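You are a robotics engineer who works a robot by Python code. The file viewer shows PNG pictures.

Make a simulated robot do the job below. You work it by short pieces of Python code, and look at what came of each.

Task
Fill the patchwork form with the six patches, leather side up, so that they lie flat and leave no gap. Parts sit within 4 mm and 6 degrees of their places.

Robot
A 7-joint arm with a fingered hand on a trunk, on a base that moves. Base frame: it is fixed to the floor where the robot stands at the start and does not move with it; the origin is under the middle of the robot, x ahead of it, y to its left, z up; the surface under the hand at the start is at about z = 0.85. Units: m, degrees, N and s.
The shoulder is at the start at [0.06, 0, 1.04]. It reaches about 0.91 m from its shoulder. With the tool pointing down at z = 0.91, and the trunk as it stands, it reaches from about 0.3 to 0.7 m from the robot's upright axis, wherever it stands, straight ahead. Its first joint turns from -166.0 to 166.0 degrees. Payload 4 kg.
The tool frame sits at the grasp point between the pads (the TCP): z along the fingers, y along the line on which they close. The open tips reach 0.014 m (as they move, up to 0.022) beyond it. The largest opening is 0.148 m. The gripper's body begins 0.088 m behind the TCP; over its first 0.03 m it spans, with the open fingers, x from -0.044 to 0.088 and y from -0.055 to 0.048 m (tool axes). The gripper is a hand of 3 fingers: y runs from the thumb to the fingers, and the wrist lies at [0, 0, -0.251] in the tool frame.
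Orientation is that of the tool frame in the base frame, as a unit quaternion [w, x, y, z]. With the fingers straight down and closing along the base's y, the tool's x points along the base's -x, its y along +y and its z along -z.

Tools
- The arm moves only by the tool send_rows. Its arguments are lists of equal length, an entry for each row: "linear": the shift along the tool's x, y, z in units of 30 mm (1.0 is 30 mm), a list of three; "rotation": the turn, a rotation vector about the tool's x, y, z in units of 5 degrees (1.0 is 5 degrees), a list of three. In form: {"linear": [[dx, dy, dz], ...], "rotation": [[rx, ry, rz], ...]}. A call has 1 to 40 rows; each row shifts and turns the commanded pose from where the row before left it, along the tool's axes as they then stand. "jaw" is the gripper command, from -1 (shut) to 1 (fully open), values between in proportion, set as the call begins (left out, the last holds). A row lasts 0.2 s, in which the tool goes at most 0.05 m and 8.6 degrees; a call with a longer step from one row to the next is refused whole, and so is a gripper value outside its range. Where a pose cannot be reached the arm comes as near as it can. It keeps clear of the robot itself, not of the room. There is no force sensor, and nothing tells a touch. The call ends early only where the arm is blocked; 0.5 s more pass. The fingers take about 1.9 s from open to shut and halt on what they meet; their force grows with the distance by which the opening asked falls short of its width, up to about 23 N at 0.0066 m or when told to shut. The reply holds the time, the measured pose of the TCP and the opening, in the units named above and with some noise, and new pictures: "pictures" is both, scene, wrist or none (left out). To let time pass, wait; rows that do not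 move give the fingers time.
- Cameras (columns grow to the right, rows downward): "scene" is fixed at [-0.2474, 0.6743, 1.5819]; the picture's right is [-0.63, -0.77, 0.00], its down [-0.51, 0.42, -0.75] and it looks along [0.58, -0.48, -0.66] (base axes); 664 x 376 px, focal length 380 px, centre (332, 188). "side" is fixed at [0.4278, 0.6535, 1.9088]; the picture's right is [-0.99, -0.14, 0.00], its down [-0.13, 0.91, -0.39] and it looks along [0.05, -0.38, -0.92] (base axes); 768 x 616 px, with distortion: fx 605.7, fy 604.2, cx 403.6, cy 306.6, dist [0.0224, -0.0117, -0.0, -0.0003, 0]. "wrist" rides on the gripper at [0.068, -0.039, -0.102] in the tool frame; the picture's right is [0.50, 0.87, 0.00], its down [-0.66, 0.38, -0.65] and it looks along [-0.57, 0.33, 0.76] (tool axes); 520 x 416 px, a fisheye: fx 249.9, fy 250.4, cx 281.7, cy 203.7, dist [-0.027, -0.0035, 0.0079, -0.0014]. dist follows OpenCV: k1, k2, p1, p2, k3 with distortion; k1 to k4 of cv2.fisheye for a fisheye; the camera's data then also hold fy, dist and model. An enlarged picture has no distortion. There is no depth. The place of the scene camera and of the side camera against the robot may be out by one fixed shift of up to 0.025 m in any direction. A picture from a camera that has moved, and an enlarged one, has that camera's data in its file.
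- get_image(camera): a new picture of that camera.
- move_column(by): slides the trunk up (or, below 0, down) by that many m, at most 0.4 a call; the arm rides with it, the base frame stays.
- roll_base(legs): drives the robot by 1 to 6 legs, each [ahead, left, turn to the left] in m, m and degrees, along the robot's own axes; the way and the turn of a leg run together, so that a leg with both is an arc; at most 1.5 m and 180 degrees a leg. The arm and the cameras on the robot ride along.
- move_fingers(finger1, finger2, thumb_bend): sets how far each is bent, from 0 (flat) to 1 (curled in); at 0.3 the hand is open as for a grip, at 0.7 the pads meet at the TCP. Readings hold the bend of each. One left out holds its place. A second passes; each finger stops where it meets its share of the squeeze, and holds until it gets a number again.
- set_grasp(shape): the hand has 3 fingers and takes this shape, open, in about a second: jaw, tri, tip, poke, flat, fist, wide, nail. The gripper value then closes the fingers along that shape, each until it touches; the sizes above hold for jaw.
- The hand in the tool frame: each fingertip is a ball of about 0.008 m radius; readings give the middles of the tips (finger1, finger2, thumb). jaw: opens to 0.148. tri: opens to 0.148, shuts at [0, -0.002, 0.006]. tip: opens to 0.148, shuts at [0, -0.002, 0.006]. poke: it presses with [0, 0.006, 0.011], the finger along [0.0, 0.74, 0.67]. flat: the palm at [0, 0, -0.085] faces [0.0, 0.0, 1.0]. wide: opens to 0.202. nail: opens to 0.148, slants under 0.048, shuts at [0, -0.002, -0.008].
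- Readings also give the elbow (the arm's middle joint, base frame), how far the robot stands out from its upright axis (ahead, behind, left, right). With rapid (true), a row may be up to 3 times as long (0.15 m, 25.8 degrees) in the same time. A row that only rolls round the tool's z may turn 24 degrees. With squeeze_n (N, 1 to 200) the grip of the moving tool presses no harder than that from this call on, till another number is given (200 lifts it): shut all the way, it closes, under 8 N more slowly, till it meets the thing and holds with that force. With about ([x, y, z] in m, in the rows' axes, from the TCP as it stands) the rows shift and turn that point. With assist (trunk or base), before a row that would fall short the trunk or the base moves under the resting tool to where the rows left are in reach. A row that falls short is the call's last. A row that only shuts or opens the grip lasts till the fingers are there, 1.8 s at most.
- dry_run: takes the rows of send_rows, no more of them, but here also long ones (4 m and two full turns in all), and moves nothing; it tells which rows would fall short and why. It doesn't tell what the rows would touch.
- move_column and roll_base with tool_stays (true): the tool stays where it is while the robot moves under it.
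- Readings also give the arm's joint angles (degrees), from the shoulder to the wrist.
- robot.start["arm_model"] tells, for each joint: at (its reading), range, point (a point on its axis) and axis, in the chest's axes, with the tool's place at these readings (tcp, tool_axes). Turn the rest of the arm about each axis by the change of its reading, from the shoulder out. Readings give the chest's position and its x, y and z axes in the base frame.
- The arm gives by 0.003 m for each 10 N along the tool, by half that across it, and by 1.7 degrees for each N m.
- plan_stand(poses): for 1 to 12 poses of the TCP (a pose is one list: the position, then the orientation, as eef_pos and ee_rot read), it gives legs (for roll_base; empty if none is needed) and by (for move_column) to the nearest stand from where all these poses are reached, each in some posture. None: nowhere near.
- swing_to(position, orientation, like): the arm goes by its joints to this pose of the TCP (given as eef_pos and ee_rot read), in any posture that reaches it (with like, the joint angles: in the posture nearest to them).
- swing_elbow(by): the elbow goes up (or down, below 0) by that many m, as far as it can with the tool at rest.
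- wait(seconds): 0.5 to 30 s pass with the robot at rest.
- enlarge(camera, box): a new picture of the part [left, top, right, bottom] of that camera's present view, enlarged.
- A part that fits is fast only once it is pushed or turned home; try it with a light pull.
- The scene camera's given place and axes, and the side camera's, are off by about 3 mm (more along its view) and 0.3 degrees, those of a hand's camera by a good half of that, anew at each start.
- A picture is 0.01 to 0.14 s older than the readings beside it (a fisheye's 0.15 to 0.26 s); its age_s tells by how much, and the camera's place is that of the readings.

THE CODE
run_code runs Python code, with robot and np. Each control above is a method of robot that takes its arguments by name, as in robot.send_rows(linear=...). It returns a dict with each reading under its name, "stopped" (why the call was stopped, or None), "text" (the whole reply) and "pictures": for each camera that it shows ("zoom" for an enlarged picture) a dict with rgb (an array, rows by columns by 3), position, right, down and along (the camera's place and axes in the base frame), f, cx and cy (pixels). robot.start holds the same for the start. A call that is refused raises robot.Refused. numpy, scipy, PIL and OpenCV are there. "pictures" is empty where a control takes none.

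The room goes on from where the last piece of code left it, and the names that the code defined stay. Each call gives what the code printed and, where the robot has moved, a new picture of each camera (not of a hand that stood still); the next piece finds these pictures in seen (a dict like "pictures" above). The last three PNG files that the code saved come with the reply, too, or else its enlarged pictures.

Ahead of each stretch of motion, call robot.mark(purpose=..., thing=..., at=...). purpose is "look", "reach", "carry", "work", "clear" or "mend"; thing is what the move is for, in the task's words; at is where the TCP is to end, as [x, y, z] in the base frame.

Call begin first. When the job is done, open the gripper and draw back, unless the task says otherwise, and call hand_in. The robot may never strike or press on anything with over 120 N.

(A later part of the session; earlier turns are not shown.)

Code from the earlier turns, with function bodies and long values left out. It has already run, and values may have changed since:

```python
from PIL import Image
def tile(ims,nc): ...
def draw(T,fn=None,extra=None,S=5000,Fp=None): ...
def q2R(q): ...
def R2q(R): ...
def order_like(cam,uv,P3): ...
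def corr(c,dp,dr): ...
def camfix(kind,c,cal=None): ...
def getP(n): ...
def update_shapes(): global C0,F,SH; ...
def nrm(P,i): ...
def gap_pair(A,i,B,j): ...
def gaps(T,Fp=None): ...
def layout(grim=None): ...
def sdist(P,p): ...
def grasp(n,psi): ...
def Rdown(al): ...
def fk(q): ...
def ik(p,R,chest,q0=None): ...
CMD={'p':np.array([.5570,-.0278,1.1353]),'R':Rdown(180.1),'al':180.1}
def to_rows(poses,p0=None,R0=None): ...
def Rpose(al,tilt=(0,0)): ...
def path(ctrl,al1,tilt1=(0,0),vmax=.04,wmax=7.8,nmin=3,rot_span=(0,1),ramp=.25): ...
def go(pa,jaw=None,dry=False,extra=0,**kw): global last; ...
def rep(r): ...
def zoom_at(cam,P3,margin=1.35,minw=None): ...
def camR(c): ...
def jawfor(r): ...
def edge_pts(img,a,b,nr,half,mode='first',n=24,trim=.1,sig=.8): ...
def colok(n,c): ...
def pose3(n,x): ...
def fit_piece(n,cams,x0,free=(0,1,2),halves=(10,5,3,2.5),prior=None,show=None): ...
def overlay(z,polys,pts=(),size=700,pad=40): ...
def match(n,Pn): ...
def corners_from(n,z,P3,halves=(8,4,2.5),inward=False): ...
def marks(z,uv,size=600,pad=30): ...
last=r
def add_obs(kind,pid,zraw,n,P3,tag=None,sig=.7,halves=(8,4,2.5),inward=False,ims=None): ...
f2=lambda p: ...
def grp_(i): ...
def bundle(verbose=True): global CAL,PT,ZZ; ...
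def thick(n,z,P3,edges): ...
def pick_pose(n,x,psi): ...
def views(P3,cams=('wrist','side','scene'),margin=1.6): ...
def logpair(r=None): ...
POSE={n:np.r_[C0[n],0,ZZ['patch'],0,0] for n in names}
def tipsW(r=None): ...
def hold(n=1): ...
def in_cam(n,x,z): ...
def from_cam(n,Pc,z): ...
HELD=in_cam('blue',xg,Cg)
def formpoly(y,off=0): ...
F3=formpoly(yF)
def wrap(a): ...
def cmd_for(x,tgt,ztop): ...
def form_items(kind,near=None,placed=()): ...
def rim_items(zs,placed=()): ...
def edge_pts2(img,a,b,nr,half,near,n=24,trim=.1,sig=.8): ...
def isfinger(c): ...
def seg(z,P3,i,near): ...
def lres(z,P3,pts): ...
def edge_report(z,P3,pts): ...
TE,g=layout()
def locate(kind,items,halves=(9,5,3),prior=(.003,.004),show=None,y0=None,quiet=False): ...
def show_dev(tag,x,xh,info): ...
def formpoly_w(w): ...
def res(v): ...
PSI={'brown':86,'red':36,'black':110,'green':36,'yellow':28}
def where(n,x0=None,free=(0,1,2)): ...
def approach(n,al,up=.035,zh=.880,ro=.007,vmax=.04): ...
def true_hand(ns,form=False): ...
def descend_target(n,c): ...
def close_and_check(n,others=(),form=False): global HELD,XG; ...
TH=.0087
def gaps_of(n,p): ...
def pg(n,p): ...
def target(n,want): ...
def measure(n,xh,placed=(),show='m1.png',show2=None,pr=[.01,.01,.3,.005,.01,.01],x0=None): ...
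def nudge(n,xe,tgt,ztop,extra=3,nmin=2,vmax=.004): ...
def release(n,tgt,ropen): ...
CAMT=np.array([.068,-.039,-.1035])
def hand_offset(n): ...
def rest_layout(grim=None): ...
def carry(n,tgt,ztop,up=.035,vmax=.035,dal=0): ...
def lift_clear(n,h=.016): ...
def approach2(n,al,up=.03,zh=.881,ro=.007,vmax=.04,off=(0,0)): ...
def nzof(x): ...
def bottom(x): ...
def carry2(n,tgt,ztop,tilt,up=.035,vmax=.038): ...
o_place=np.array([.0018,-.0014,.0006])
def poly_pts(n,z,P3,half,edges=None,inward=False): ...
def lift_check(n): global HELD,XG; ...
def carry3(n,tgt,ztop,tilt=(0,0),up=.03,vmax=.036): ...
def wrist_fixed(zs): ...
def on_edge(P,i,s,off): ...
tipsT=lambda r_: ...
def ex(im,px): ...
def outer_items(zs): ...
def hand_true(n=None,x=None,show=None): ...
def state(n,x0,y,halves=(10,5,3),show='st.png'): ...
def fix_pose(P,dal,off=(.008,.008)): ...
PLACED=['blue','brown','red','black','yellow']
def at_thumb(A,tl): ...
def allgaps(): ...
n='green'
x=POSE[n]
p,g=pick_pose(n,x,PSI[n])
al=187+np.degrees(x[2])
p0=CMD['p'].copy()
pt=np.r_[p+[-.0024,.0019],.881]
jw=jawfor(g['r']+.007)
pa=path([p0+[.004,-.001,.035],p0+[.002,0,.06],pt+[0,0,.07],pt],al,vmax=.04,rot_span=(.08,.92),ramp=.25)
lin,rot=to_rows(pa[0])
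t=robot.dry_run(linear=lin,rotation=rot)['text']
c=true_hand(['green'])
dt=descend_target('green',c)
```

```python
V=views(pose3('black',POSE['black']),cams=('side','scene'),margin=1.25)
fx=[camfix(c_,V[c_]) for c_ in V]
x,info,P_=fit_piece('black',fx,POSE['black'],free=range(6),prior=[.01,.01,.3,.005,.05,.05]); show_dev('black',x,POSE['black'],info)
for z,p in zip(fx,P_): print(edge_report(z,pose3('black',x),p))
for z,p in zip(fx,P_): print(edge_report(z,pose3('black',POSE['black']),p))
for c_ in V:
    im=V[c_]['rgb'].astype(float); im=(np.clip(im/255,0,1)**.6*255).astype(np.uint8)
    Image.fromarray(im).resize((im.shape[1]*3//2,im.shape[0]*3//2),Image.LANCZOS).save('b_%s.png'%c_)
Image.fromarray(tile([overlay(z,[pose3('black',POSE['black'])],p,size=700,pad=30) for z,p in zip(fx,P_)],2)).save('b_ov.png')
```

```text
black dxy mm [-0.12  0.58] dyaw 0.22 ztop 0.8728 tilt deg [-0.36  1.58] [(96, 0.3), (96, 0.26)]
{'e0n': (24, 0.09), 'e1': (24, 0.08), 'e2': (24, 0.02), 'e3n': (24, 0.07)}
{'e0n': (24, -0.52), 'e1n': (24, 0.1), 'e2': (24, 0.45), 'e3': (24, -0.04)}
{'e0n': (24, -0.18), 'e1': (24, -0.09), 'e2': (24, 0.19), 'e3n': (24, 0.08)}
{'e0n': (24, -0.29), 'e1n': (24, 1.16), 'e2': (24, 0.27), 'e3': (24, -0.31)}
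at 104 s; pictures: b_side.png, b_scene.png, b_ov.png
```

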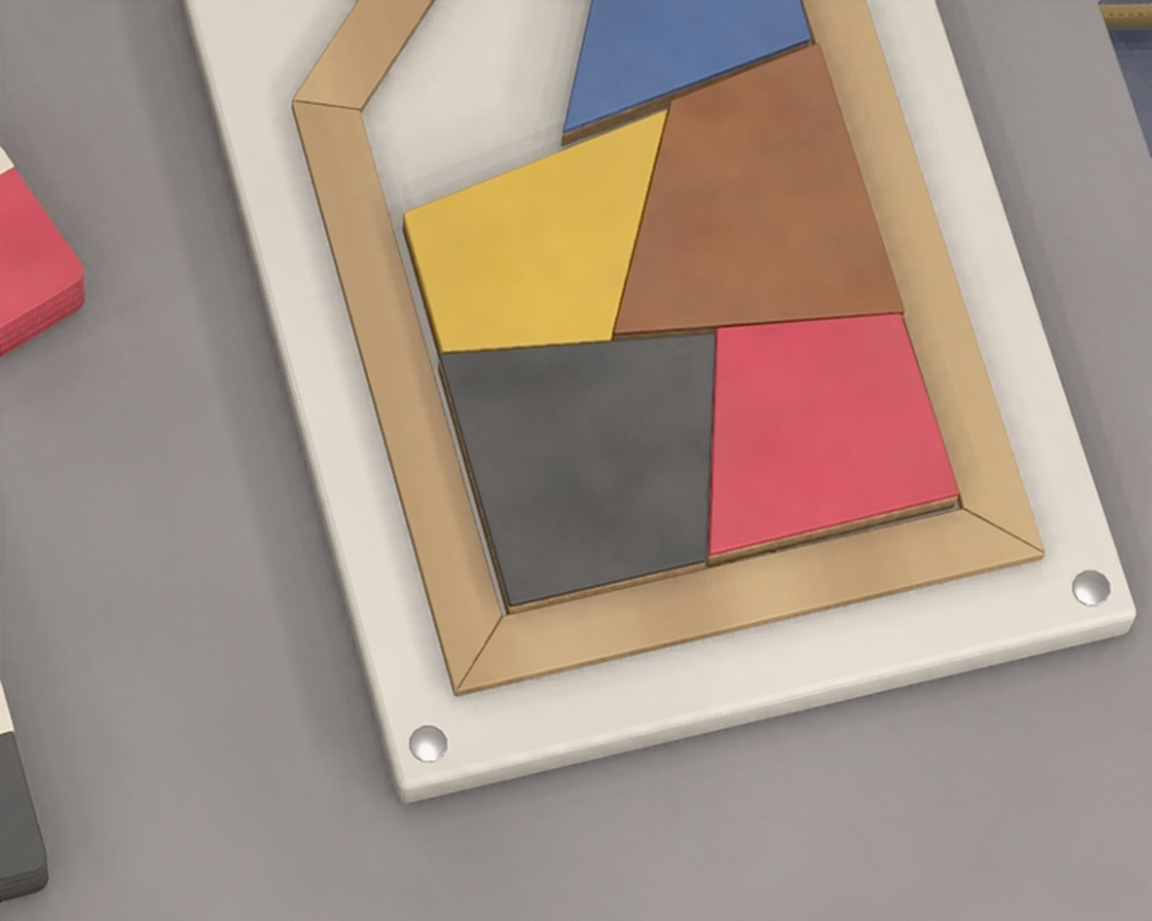

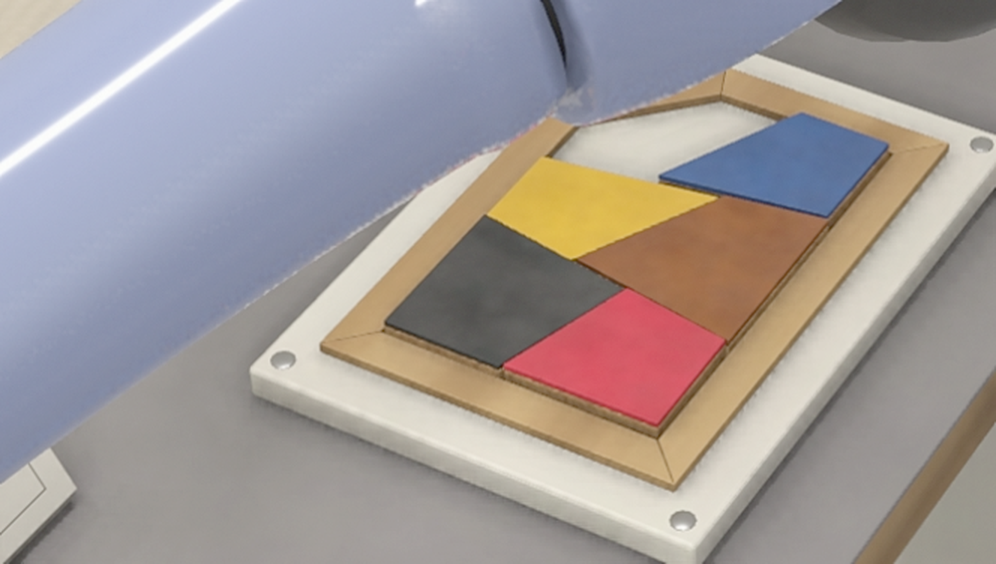

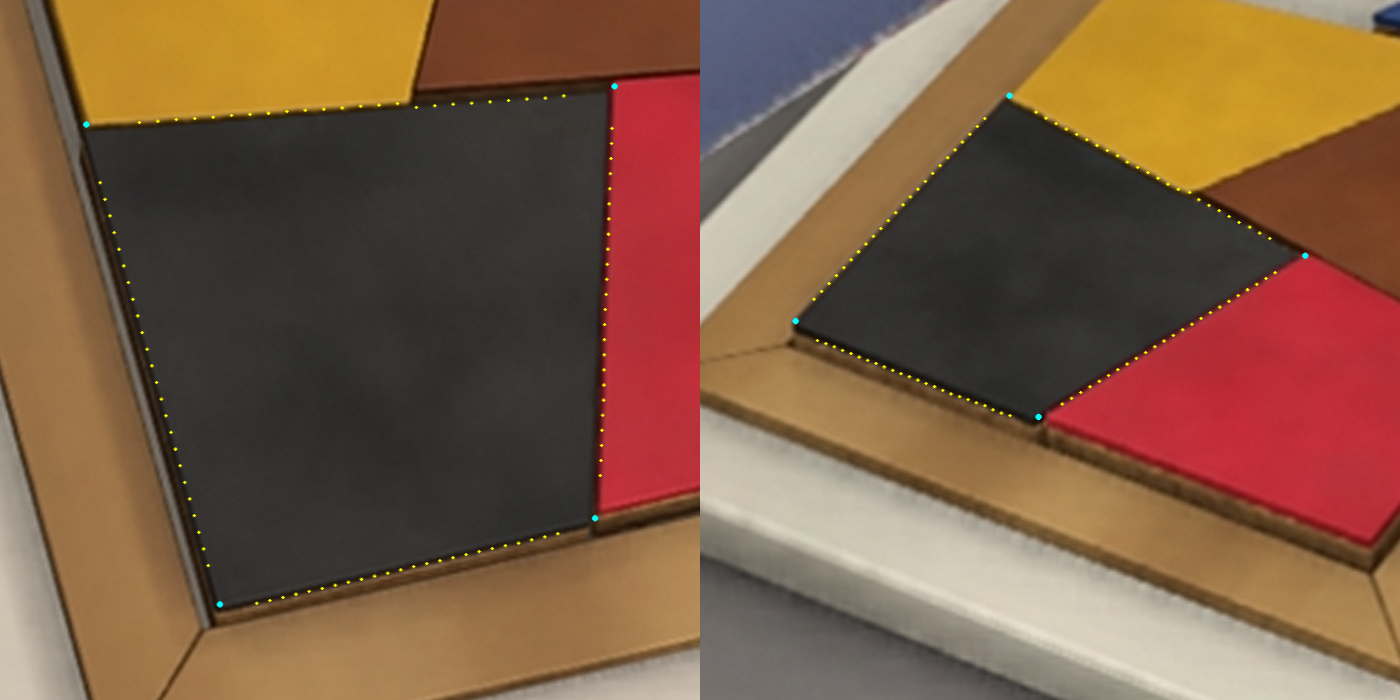

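```python
pt=np.r_[dt[:2],.8653]
robot.mark(purpose='reach',thing='the green patch',at=[float(v) for v in pt])
r=go(path([pt+[0,0,.006],pt],CMD['al'],vmax=.006),extra=3)
xg=where('green'); c=true_hand(['green'])
print('true TCP',c['position']-CMD['R']@CAMT, 'cmd',CMD['p'])
descend_target('green',c)
V=views(pose3('green',POSE['green']),margin=1.9)
Image.fromarray(V['wrist']['rgb']).save('w.png'); Image.fromarray(V['scene']['rgb']).save('s.png')
```

```text
t 105.4 stopped None pos [0.2174, 0.5984, 0.8661] err mm [0.6 0.1 0.8] rot err [0.   0.   0.29]
  gap 0.0527 bend [0.56, 0.56, 0.56] tips [[0.0298, 0.0172, 0.0061], [-0.0301, 0.0173, 0.0066], [-0.0002, -0.0337, 0.0063]] 
  joints [-79.7, 62.3, 14.2, 43.7, -13.0, 75.1, -5.6] chest [0.1012, -0.0335, 1.0401]
green dxy mm [ 0.04 -0.05] dyaw -0.16 ztop 0.8598 tilt deg [0. 0.] [(39, 0.16), (35, 0.17)]
wrist cam shift (base) mm [ 1.4  -2.66 -0.7 ] rot deg [-0.18 -0.15 -0.06] [('green', 108, 0.09)]
true cam in cmd frame [ 0.0656 -0.042  -0.1038]
true TCP [0.2195 0.5955 0.8656] cmd [0.2168 0.5983 0.8653]
needed move mm [-0.7  0.2  1.6]
at 105 s; pictures: scene, wrist, side, w.png, s.png
```

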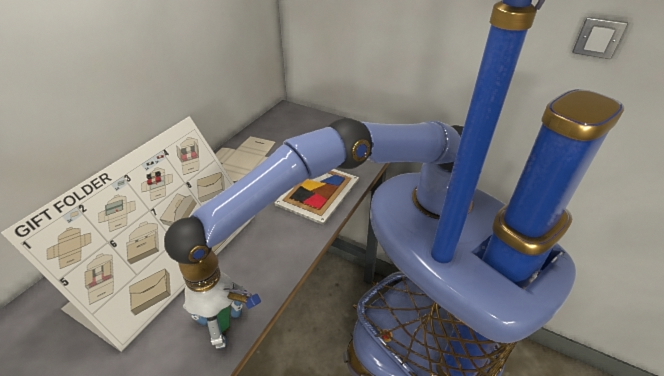

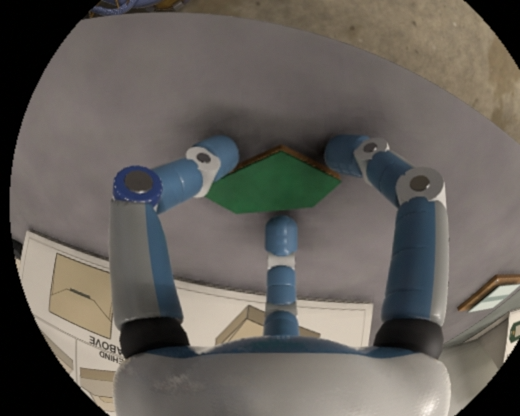

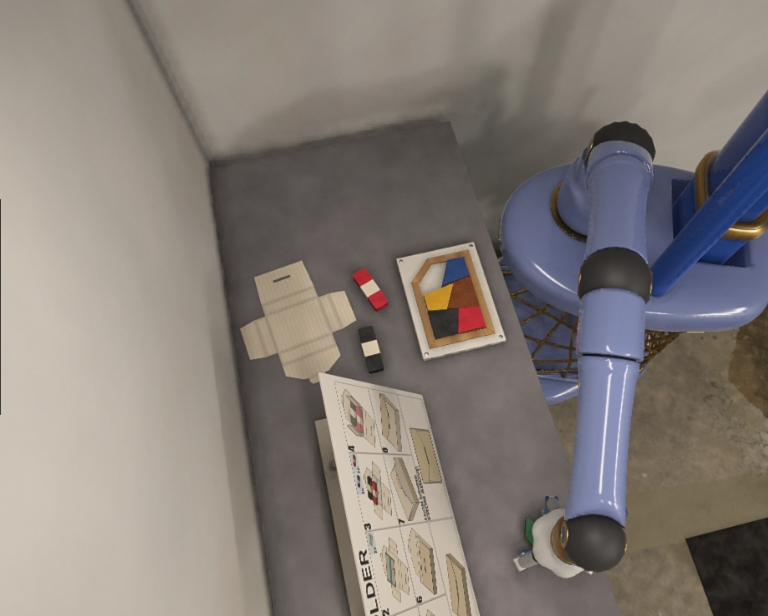

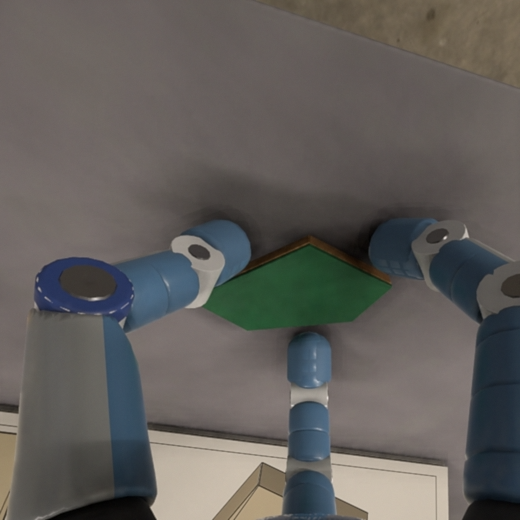

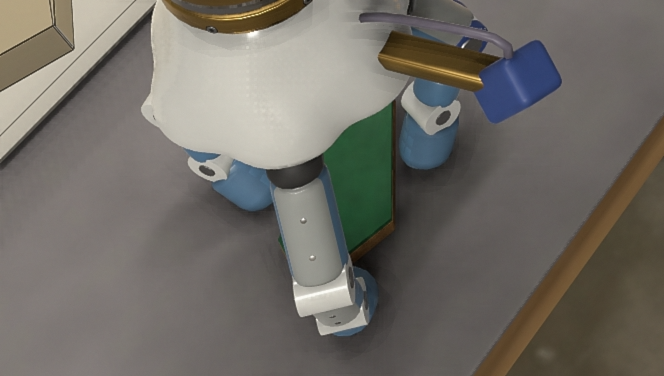

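```python
def check_grip(n):
    global HELD,XG
    V=views(pose3(n,POSE[n]),margin=1.9); fx=[camfix('side',V['side']),camfix('scene',V['scene'])]
    x,info,_=fit_piece(n,fx,POSE[n],free=(0,1,2),show='grip.png'); show_dev('gripped',x,POSE[n],info); XG=x
    y=locate('wrist',[(V['wrist'],n,pose3(n,x),False)],halves=(14,7,3),prior=(.003,.002)); c=corr(camfix('wrist',V['wrist']),y[:3],y[3:]); HELD=in_cam(n,x,c)
    print('cam z',c['position'][2],'true TCP',c['position']-CMD['R']@CAMT); Image.fromarray(V['wrist']['rgb']).save('w.png'); return c
pt=CMD['p']+[-.0006,.0002,-.0005]
r=go(([(pt,CMD['R'])]*5,CMD['al'],CMD['tilt']),jaw=-1,squeeze_n=3)
c=check_grip('green')
```

```text
t 107.0 stopped None pos [0.2175, 0.599, 0.865] err mm [1.3 0.5 0.2] rot err [ 0.01 -0.11  0.29]
  gap 0.0369 bend [0.6, 0.59, 0.6] tips [[0.0223, 0.0128, 0.0061], [-0.0246, 0.0142, 0.0058], [-0.0002, -0.0264, 0.0061]] 
  joints [-79.9, 62.4, 14.2, 43.6, -13.1, 75.1, -5.4] chest [0.1012, -0.0337, 1.0401]
gripped dxy mm [0.41 1.58] dyaw 0.68 ztop 0.8598 tilt deg [0. 0.] [(41, 0.08), (31, 0.4)]
wrist cam shift (base) mm [ 1.76 -3.61  0.01] rot deg [-0.05 -0.04  0.02] [('green', 71, 0.11)]
cam z 0.9691158962404536 true TCP [0.2184 0.5958 0.8656]
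at 107 s; pictures: scene, wrist, side, grip.png, w.png
```

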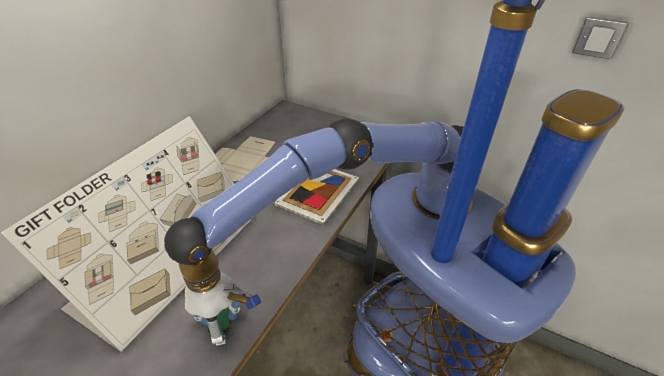

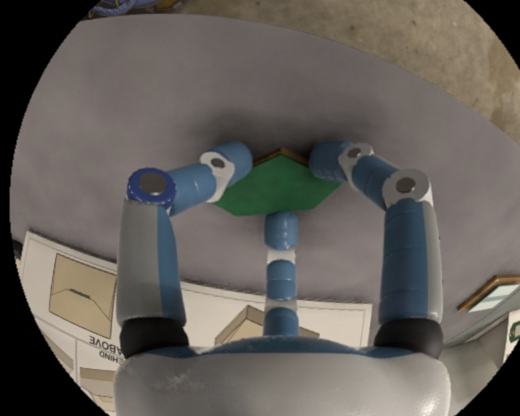

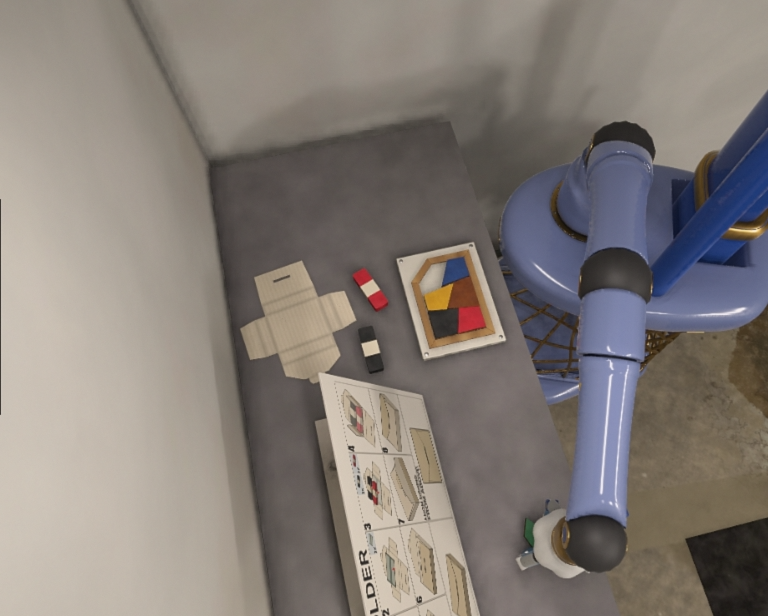

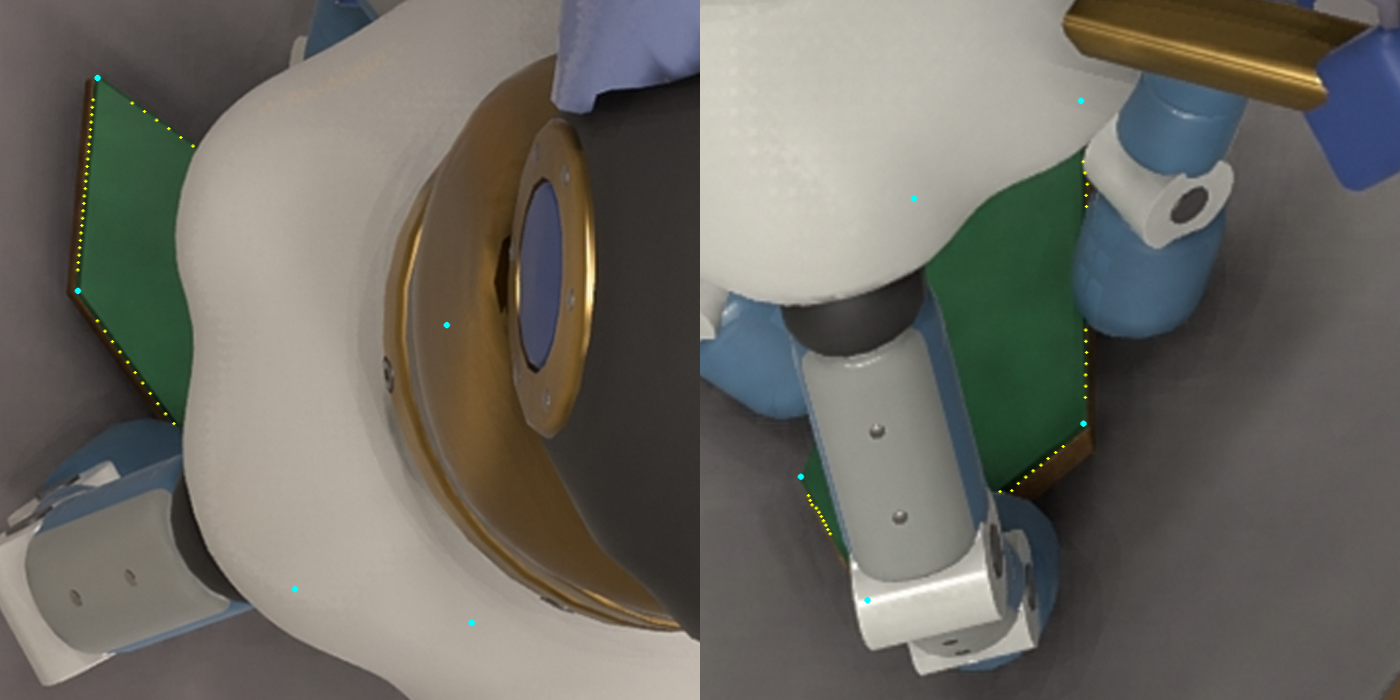

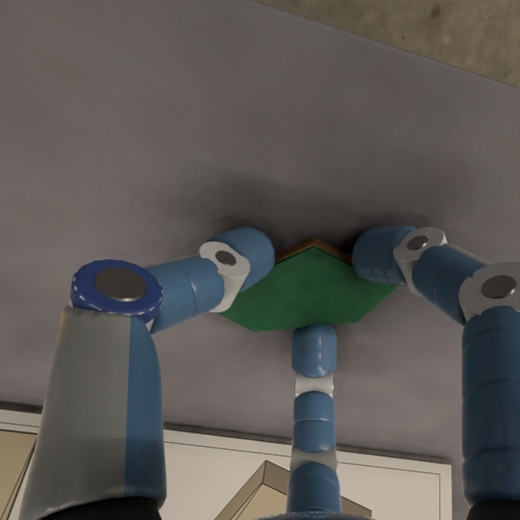

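```python
r=lift_check('green')
```

```text
t 108.1 stopped None pos [0.2164, 0.5991, 0.8809] err mm [0.2 0.6 0.1] rot err [0.   0.   0.29]
  gap 0.0369 bend [0.6, 0.59, 0.6] tips [[0.0223, 0.0128, 0.0061], [-0.0246, 0.0142, 0.0058], [-0.0002, -0.0264, 0.0061]] 
  joints [-80.0, 61.8, 14.3, 41.9, -12.9, 77.3, -5.7] chest [0.1012, -0.0335, 1.0401]
in hand vs grip dxy mm [-0.19  0.  ] dyaw 0.61 ztop 0.8748 tilt deg [0.7  1.23] [(71, 0.04)]
at 108 s; pictures: scene, wrist, side, lift.png
```

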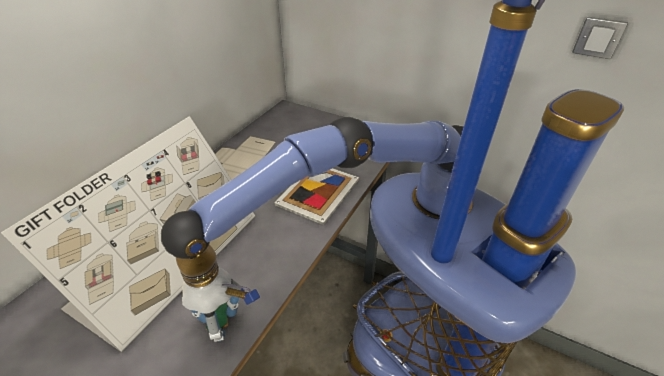

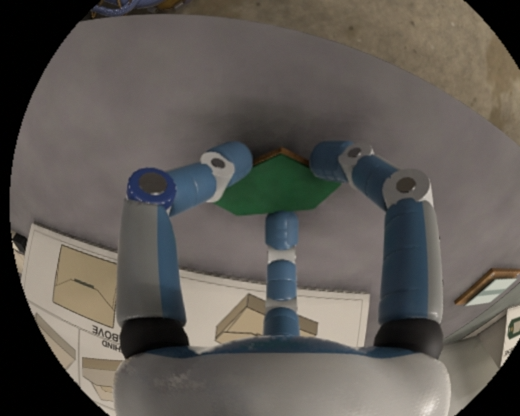

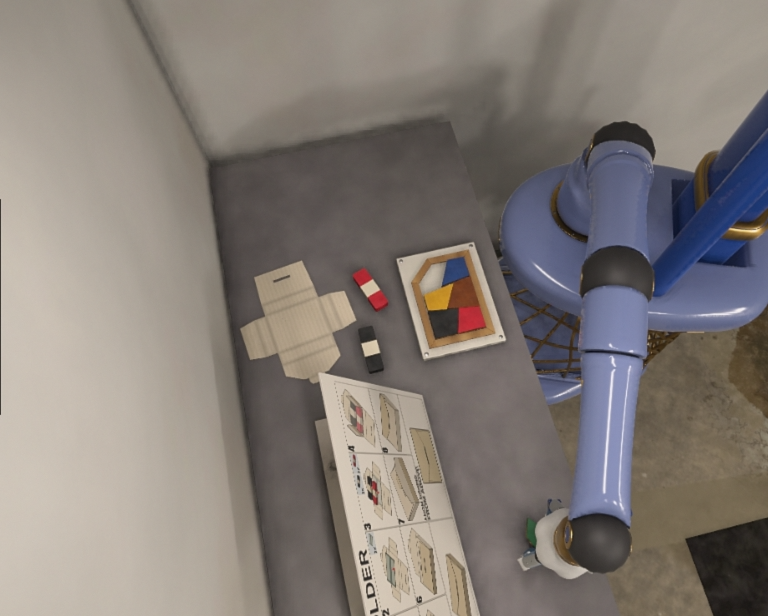

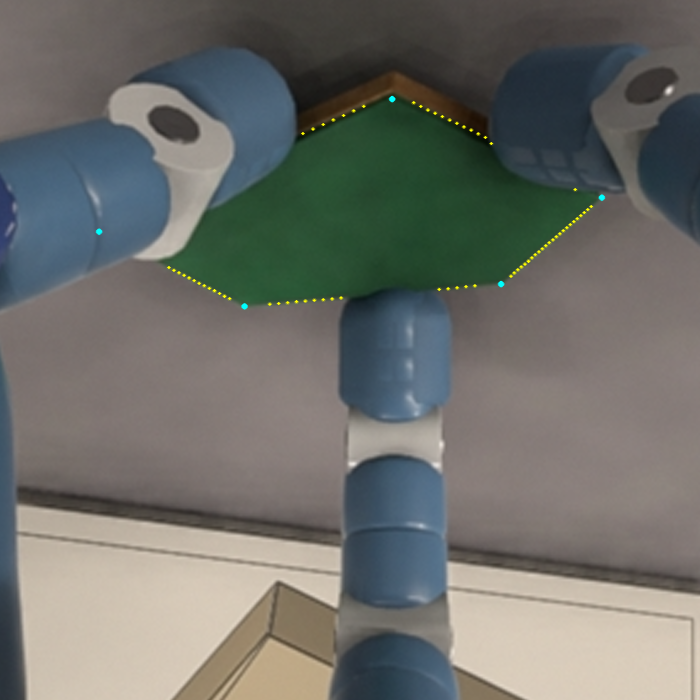

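```python
for m in ['blue','yellow','brown']:
    xs=[where(m) for _ in range(2)]; POSE[m]=np.mean(xs,0)
allgaps()
TGr=target('green',{'rim0':1.7,'rim1':1.6,'rim4':1.8,'blue':1.0}); print(TGr, 'vs even', (TGr[:2]-TE['green'][:2])*1000, np.degrees(TGr[2]-TE['green'][2]))
TILT=(6,3)
pa,xh=carry3('green',TGr,.8900,tilt=TILT,up=.028)
pe,Re=pa[0][-1]
tp=np.array(last['fingertips']); print('tips at hover',np.round(pe+o_place+tp@Re.T,4))
print('bottom verts',np.round(pose3('green',xh)-TH*nzof(xh),4))
print('hand offset',hand_offset('green'))
```

```text
blue dxy mm [ 0.09 -0.  ] dyaw -0.27 ztop 0.8718 tilt deg [0. 0.] [(88, 0.25), (94, 0.19)]
blue dxy mm [ 0.04 -0.02] dyaw -0.21 ztop 0.8718 tilt deg [0. 0.] [(88, 0.28), (94, 0.19)]
yellow dxy mm [ 0.1  -0.14] dyaw 0.09 ztop 0.8718 tilt deg [0. 0.] [(96, 0.3), (96, 0.21)]
yellow dxy mm [ 0.1  -0.14] dyaw 0.10 ztop 0.8718 tilt deg [0. 0.] [(96, 0.3), (96, 0.21)]
brown dxy mm [-0.47  0.21] dyaw -0.20 ztop 0.8718 tilt deg [0. 0.] [(96, 0.29), (85, 0.27)]
brown dxy mm [-0.47  0.21] dyaw -0.20 ztop 0.8718 tilt deg [0. 0.] [(96, 0.29), (86, 0.28)]
{('blue', 'rim3'): [1.6, 0.9], ('blue', 'rim4'): [1.5, 1.0], ('brown', 'rim3'): [0.3, 0.2], ('red', 'rim2'): [1.2, 1.7], ('red', 'rim3'): [1.1, 1.5], ('black', 'rim1'): [1.9, 1.6], ('black', 'rim2'): [0.8, 0.6], ('yellow', 'rim1'): [2.1, 2.1], ('black', 'red'): [0.3, -0.4], ('black', 'yellow'): [-0.2, -0.3], ('black', 'brown'): [1.2, 1.2], ('red', 'brown'): [0.2, 0.6], ('yellow', 'brown'): [0.4, 0.4], ('yellow', 'blue'): [3.8, 4.2], ('brown', 'blue'): [1.9, 2.3]}
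   gaps {'rim0': [1.76, 1.5], 'rim1': [1.45, 1.23], 'rim4': [1.77, 1.63], 'yellow': [2.9, 2.95], 'blue': [0.22, 1.1]}
[ 0.453   0.1565 -1.1814] vs even [-0.284   0.2881] -0.2453691536937974
[0.4494 0.1655 0.8963] 118.708777351421
rows 19 [[0.216, 0.598, 0.885], [0.22, 0.592, 0.893], [0.228, 0.576, 0.9], [0.24, 0.554, 0.906], [0.256, 0.524, 0.911], [0.273, 0.493, 0.915], [0.29, 0.462, 0.918], [0.307, 0.43, 0.92], [0.324, 0.399, 0.922], [0.341, 0.367, 0.923], [0.358, 0.336, 0.924], [0.375, 0.304, 0.924], [0.392, 0.273, 0.923], [0.408, 0.242, 0.921], [0.424, 0.212, 0.918], [0.437, 0.189, 0.913], [0.445, 0.174, 0.907], [0.449, 0.166, 0.9], [0.449, 0.166, 0.896]]
every row is in reach
fingertips at the last pose, as now bent (base frame): [[0.451, 0.191, 0.893], [0.473, 0.152, 0.888], [0.427, 0.153, 0.891]]
tips at hover [[0.4515 0.1903 0.8935]
 [0.4751 0.1501 0.8883]
 [0.4279 0.1519 0.8907]]
bottom verts [[0.4586 0.1289 0.8782]
 [0.4773 0.171  0.8816]
 [0.4688 0.1932 0.8844]
 [0.4364 0.1739 0.8841]
 [0.4324 0.1186 0.8785]]
hand offset [ 0.0023 -0.0027  0.0008]
at 108 s; pictures: scene, wrist, side, 798_zoom.png, 800_zoom.png, 802_zoom.png
```

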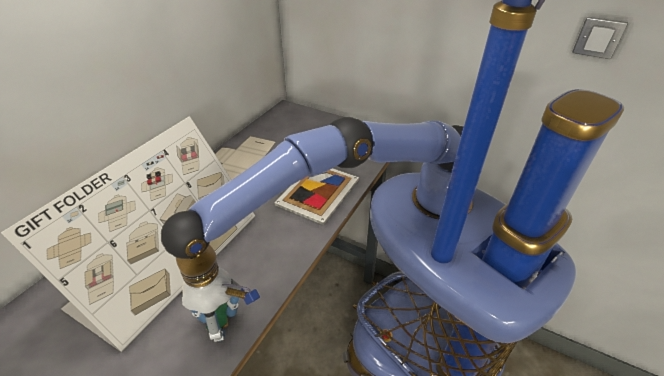

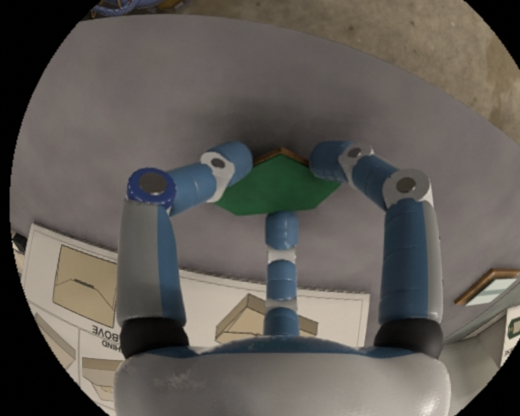

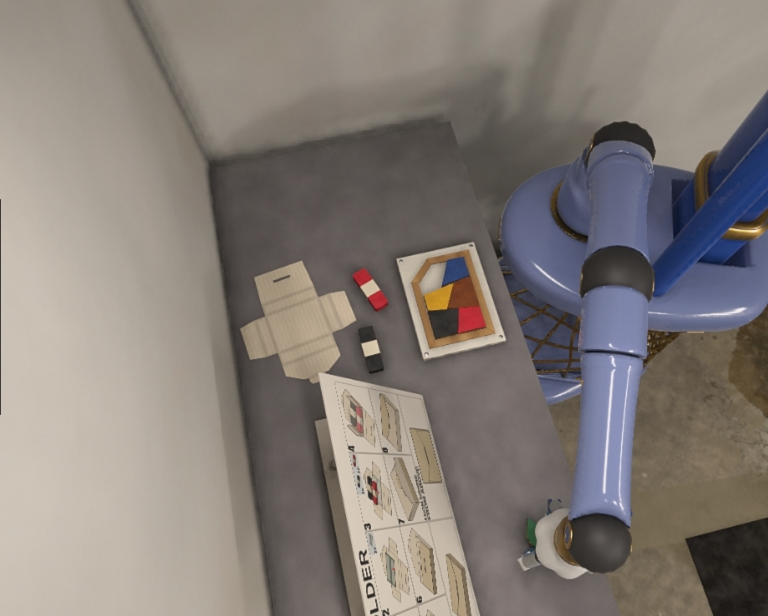

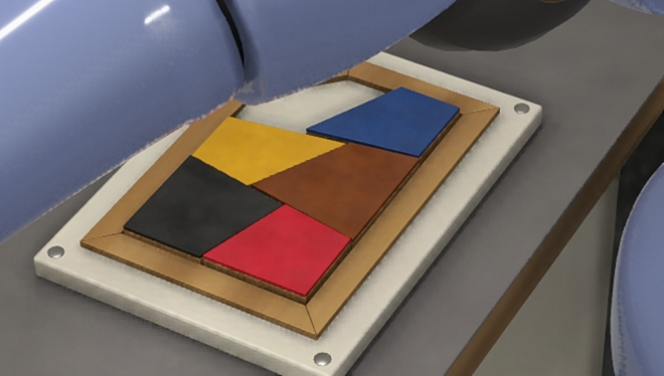

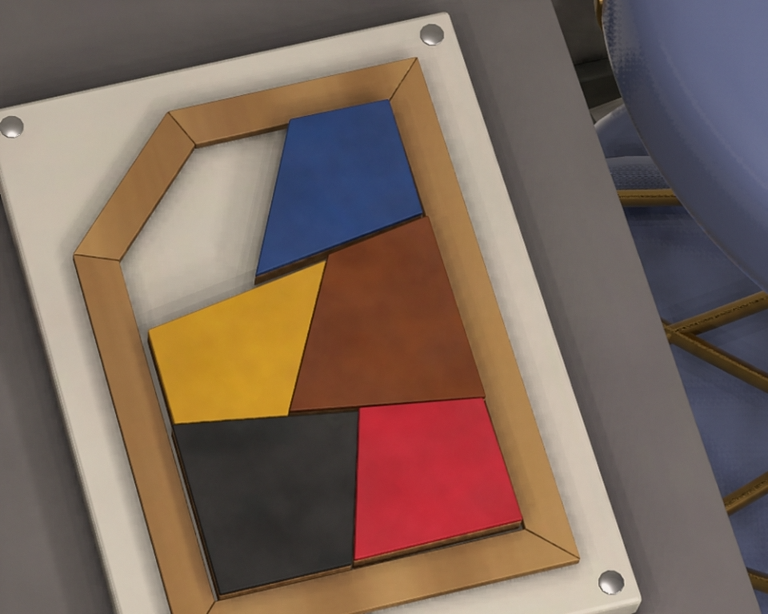

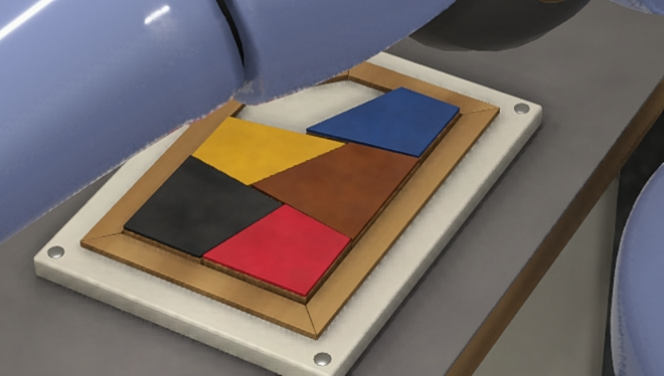

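```python
robot.mark(purpose='carry',thing='the green patch',at=[float(pe[0]),float(pe[1]),0.887])
r=go(pa,extra=3)
x,V,zw=measure('green',xh,show='m1.png')
```

```text
t 112.6 stopped None pos [0.4506, 0.1646, 0.8957] err mm [ 1.2 -0.9 -0.6] rot err [ 0.13 -0.11  0.24]
  gap 0.0359 bend [0.6, 0.59, 0.6] tips [[0.0223, 0.0128, 0.0061], [-0.0246, 0.0142, 0.0058], [-0.0002, -0.0264, 0.0061]] 
  joints [-32.1, 12.0, -2.6, 126.3, 11.0, 41.7, -7.5] chest [0.1013, -0.0336, 1.0401]
wrist cam shift (base) mm [ 0.89 -2.97  0.16] rot deg [-0.05  0.14  0.21] [('F', 47, 1.55), ('F', 43, 0.35), ('F', 79, 1.33), ('F', 103, 0.17), ('F', 12, 0.15), ('F', 12, 0.94)]
rigid dxy mm [0.25 0.29] dyaw 0.16 ztop 0.8887 tilt deg [6.14 3.13] 
wrist dxy mm [-0.3   0.59] dyaw -0.21 ztop 0.8899 tilt deg [6.05 4.56] [(73, 0.1)]
fixed dxy mm [0.19 0.29] dyaw -0.66 ztop 0.8886 tilt deg [5.85 2.76] [(51, 0.24), (43, 0.14)]
all   dxy mm [0.22 0.24] dyaw -0.67 ztop 0.8887 tilt deg [5.63 2.9 ] [(73, 0.2), (51, 0.24), (42, 0.2)]
     {'e0': (14, 0.03), 'e1': (24, -0.07), 'e2n': (14, 0.01), 'e3n': (8, 0.16), 'e4': (13, -0.32)}
     {'e0': (6, 0.07), 'e1n': (24, -0.02), 'e2n': (6, 0.07), 'e3n': (15, -0.09)}
     {'e0': (13, 0.1), 'e1': (8, -0.05), 'e2n': (10, -0.08), 'e3n': (8, -0.21), 'e4': (3, 0.16)}
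   gaps {'rim0': [1.15, 0.35], 'rim1': [1.01, 0.52], 'rim4': [1.29, 0.82], 'yellow': [3.75, 4.23], 'blue': [1.12, 1.38]}
at 113 s; pictures: scene, wrist, side, m1.png
```

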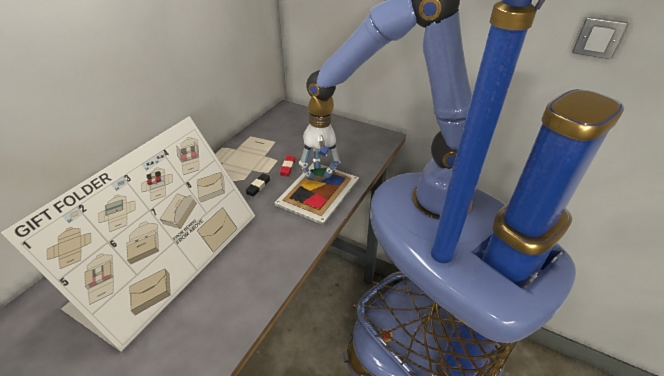

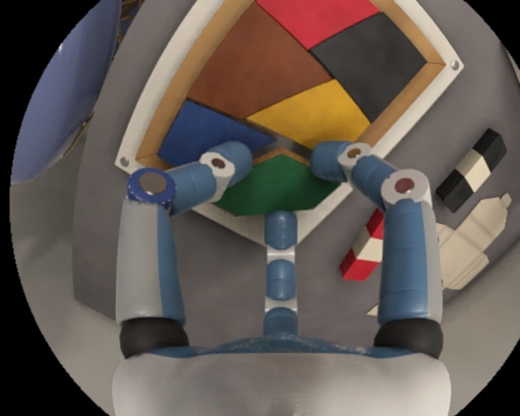

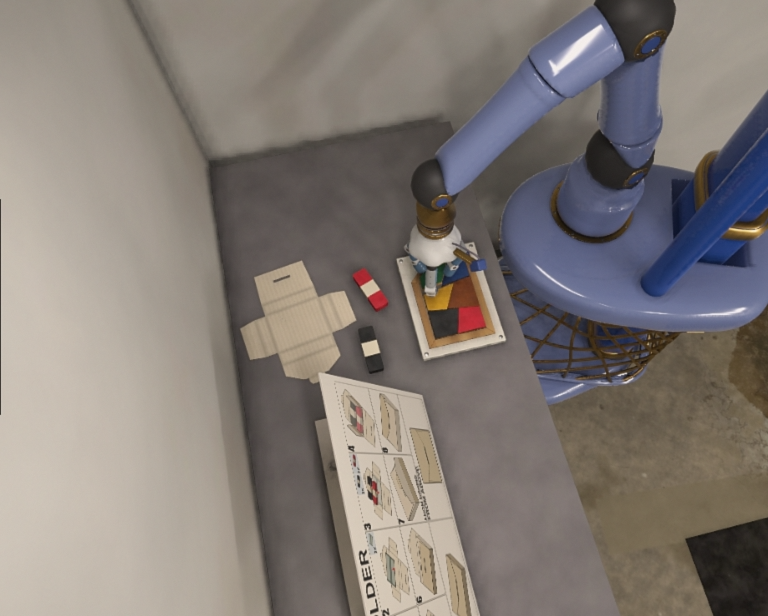

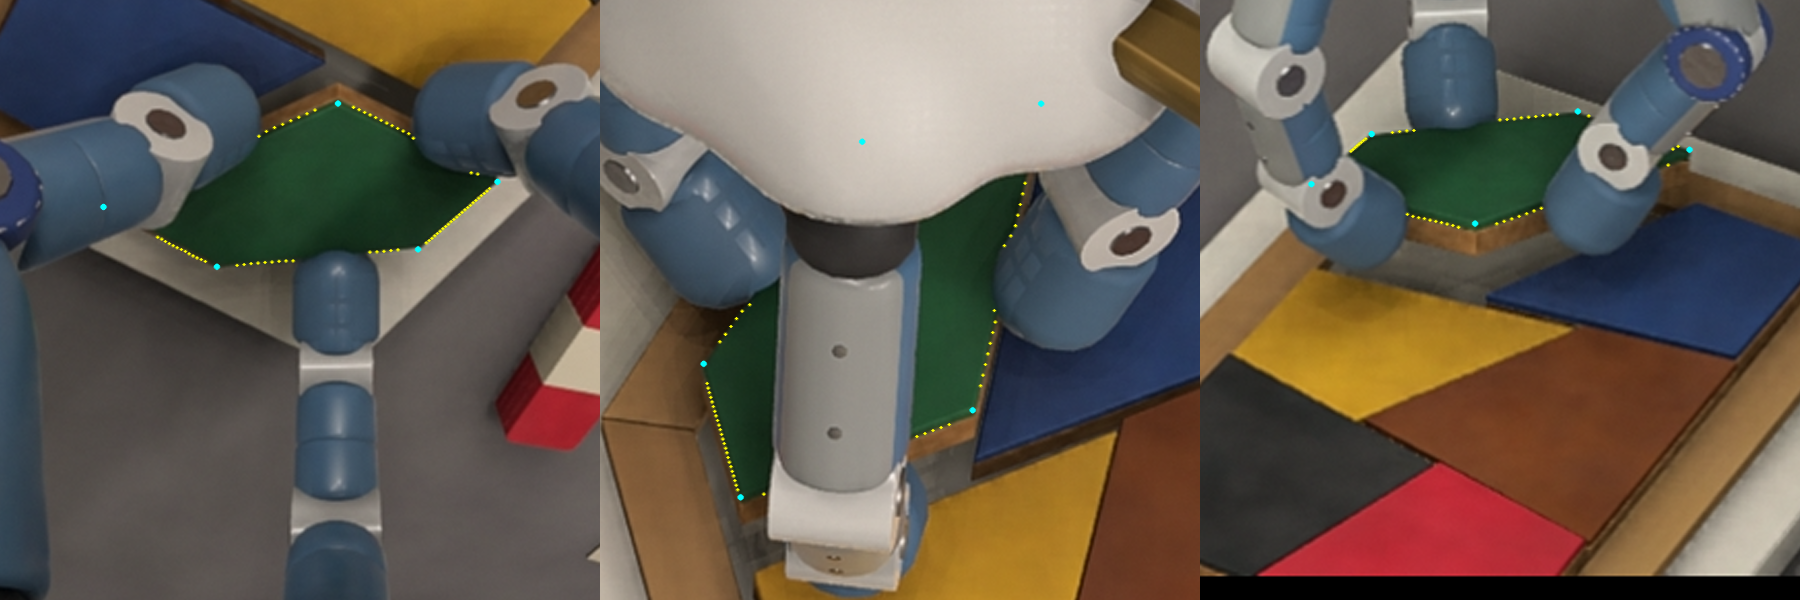

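```python
def lineg(A,B,P):
    d=(B-A)[:2]; nn=np.array([-d[1],d[0]])/np.linalg.norm(d); return (P[...,:2]-A[:2])@nn*1000
def ggaps(x):
    B=pose3('green',x)-TH*nzof(x); Pb=pose3('blue',POSE['blue']); Py=pose3('yellow',POSE['yellow']); out={}
    for k,(i,vs) in {'rim0':(0,[0,1]),'rim1':(1,[1,2]),'rim4':(4,[4,0])}.items():
        g_=lineg(F3[i],F3[(i+1)%5],B[vs]); s=np.sign(lineg(F3[i],F3[(i+1)%5],F3.mean(0))); out[k]=np.round(g_*s,2).tolist()
    for k,Pn,vs in [('blue',Pb,[3,4]),('yellow',Py,[2,3])]:
        best=min(range(len(Pn)),key=lambda i:np.abs(lineg(Pn[i],Pn[(i+1)%len(Pn)],B[vs])).max()); A_,B_=Pn[best],Pn[(best+1)%len(Pn)]
        out[k]=np.round(-lineg(A_,B_,B[vs])*np.sign(lineg(A_,B_,Pn.mean(0))),2).tolist()
    print(out,'\n   bottom z',np.round(B[:,2],4)); return B
ggaps(x); ggaps(xh)
o,y=hand_true(); print('o',o)
tp=np.array(last['fingertips']); T=CMD['p']+o+tp@CMD['R'].T; print(np.round(T,4),'bottoms',np.round(T[:,2]-.008,4))
nz=nzof(x); print('tip centre below patch top mm',np.round(-(T-np.r_[x[:2],x[3]])@nz*1000,2))
```

```text
{'rim0': [2.02, 1.09], 'rim1': [1.11, 0.6], 'rim4': [2.39, 1.94], 'blue': [0.68, 0.79], 'yellow': [3.44, 2.94]} 
   bottom z [0.877  0.8802 0.8828 0.8826 0.8774]
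{'rim0': [1.91, 1.49], 'rim1': [1.45, 1.22], 'rim4': [1.94, 1.82], 'blue': [0.27, 1.01], 'yellow': [3.12, 3.05]} 
   bottom z [0.8782 0.8816 0.8844 0.8841 0.8785]
wrist cam shift (base) mm [ 0.15 -3.08  0.09] rot deg [ 0.   -0.09  0.16] [('F', 103, 0.1), ('F', 12, 0.22), ('F', 45, 0.07)]
o [ 1.4 -1.7 -0.6]
o [ 0.0014 -0.0017 -0.0006]
[[0.4512 0.19   0.8923]
 [0.4748 0.1498 0.8872]
 [0.4275 0.1516 0.8895]] bottoms [0.8843 0.8792 0.8815]
tip centre below patch top mm [-0.16 -0.16  0.05]
at 113 s; pictures: 818_zoom.png, 820_zoom.png, 822_zoom.png
```

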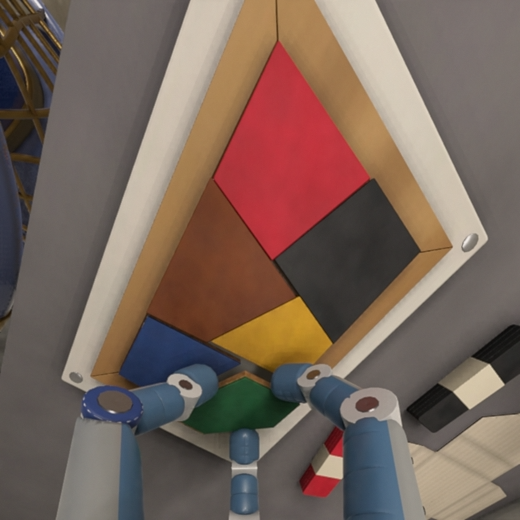

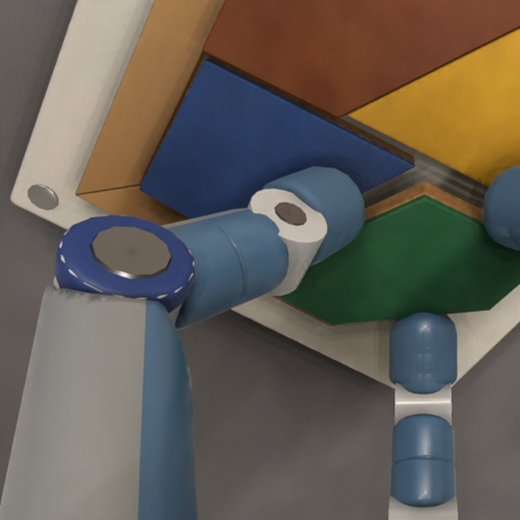

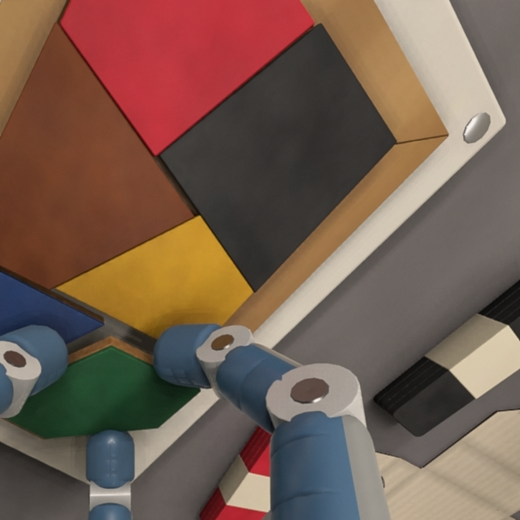

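```python
xt=x.copy(); xt[0]+=0.0000; xt[1]-=.0005; xt[2]+=np.radians(.2); xt[3]-=.0045
ggaps(xt)
nudge('green',x,xt,xt[3],extra=3,nmin=2,vmax=.003)
def mgreen(xh):
    x,V,zw=measure('green',xh,show='m1.png'); ggaps(x); return x
x=mgreen(xt)
```

```text
{'rim0': [1.74, 0.97], 'rim1': [1.3, 0.88], 'rim4': [1.81, 1.46], 'blue': [0.66, 0.97], 'yellow': [3.75, 3.39]} 
   bottom z [0.8725 0.8757 0.8783 0.8781 0.8729]
move mm [-0.03 -0.51 -4.5 ] yaw 0.2
t 113.7 stopped None pos [0.4489, 0.1646, 0.8933] err mm [-0.5 -0.4  1.5] rot err [ 0.11 -0.09  0.04]
  gap 0.0365 bend [0.6, 0.59, 0.6] tips [[0.0223, 0.0128, 0.0061], [-0.0246, 0.0142, 0.0058], [-0.0002, -0.0264, 0.0061]] 
  joints [-32.1, 12.4, -2.5, 126.5, 11.1, 41.2, -7.6] chest [0.1012, -0.0337, 1.0401]
wrist cam shift (base) mm [ 4.55 -4.41  0.24] rot deg [ 0.24  1.77 -0.15] [('F', 46, 1.22), ('F', 41, 0.24), ('F', 84, 0.92), ('F', 98, 0.08), ('F', 13, 0.25), ('F', 17, 0.62)]
rigid dxy mm [ 1.13 -0.4 ] dyaw 0.31 ztop 0.8843 tilt deg [6.47 4.63] 
wrist dxy mm [1.33 0.01] dyaw 1.23 ztop 0.8847 tilt deg [7.8  4.52] [(72, 0.2)]
fixed dxy mm [0.1  0.96] dyaw -0.39 ztop 0.8856 tilt deg [5.87 2.55] [(51, 0.23), (42, 0.12)]
all   dxy mm [0.27 0.85] dyaw -0.00 ztop 0.8856 tilt deg [5.85 2.45] [(70, 0.25), (51, 0.16), (42, 0.14)]
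     {'e0': (15, -0.02), 'e1': (24, -0.05), 'e2n': (11, 1.4), 'e3n': (8, 1.08), 'e4': (12, -0.05)}
     {'e0': (6, 0.08), 'e1n': (24, -0.01), 'e2n': (6, 0.04), 'e3n': (15, -0.34)}
     {'e0': (13, 0.09), 'e1': (8, -0.02), 'e2n': (10, -0.05), 'e3n': (8, -0.1), 'e4': (3, 0.1)}
   gaps {'rim0': [0.96, 0.32], 'rim1': [0.65, 0.23], 'rim4': [1.4, 1.03], 'yellow': [3.61, 3.96], 'blue': [1.31, 1.75]}
{'rim0': [1.77, 1.0], 'rim1': [0.66, 0.25], 'rim4': [2.53, 2.16], 'blue': [0.91, 1.23], 'yellow': [3.18, 2.8]} 
   bottom z [0.8738 0.8773 0.88   0.8794 0.8739]
at 114 s; pictures: scene, wrist, side, m1.png
```

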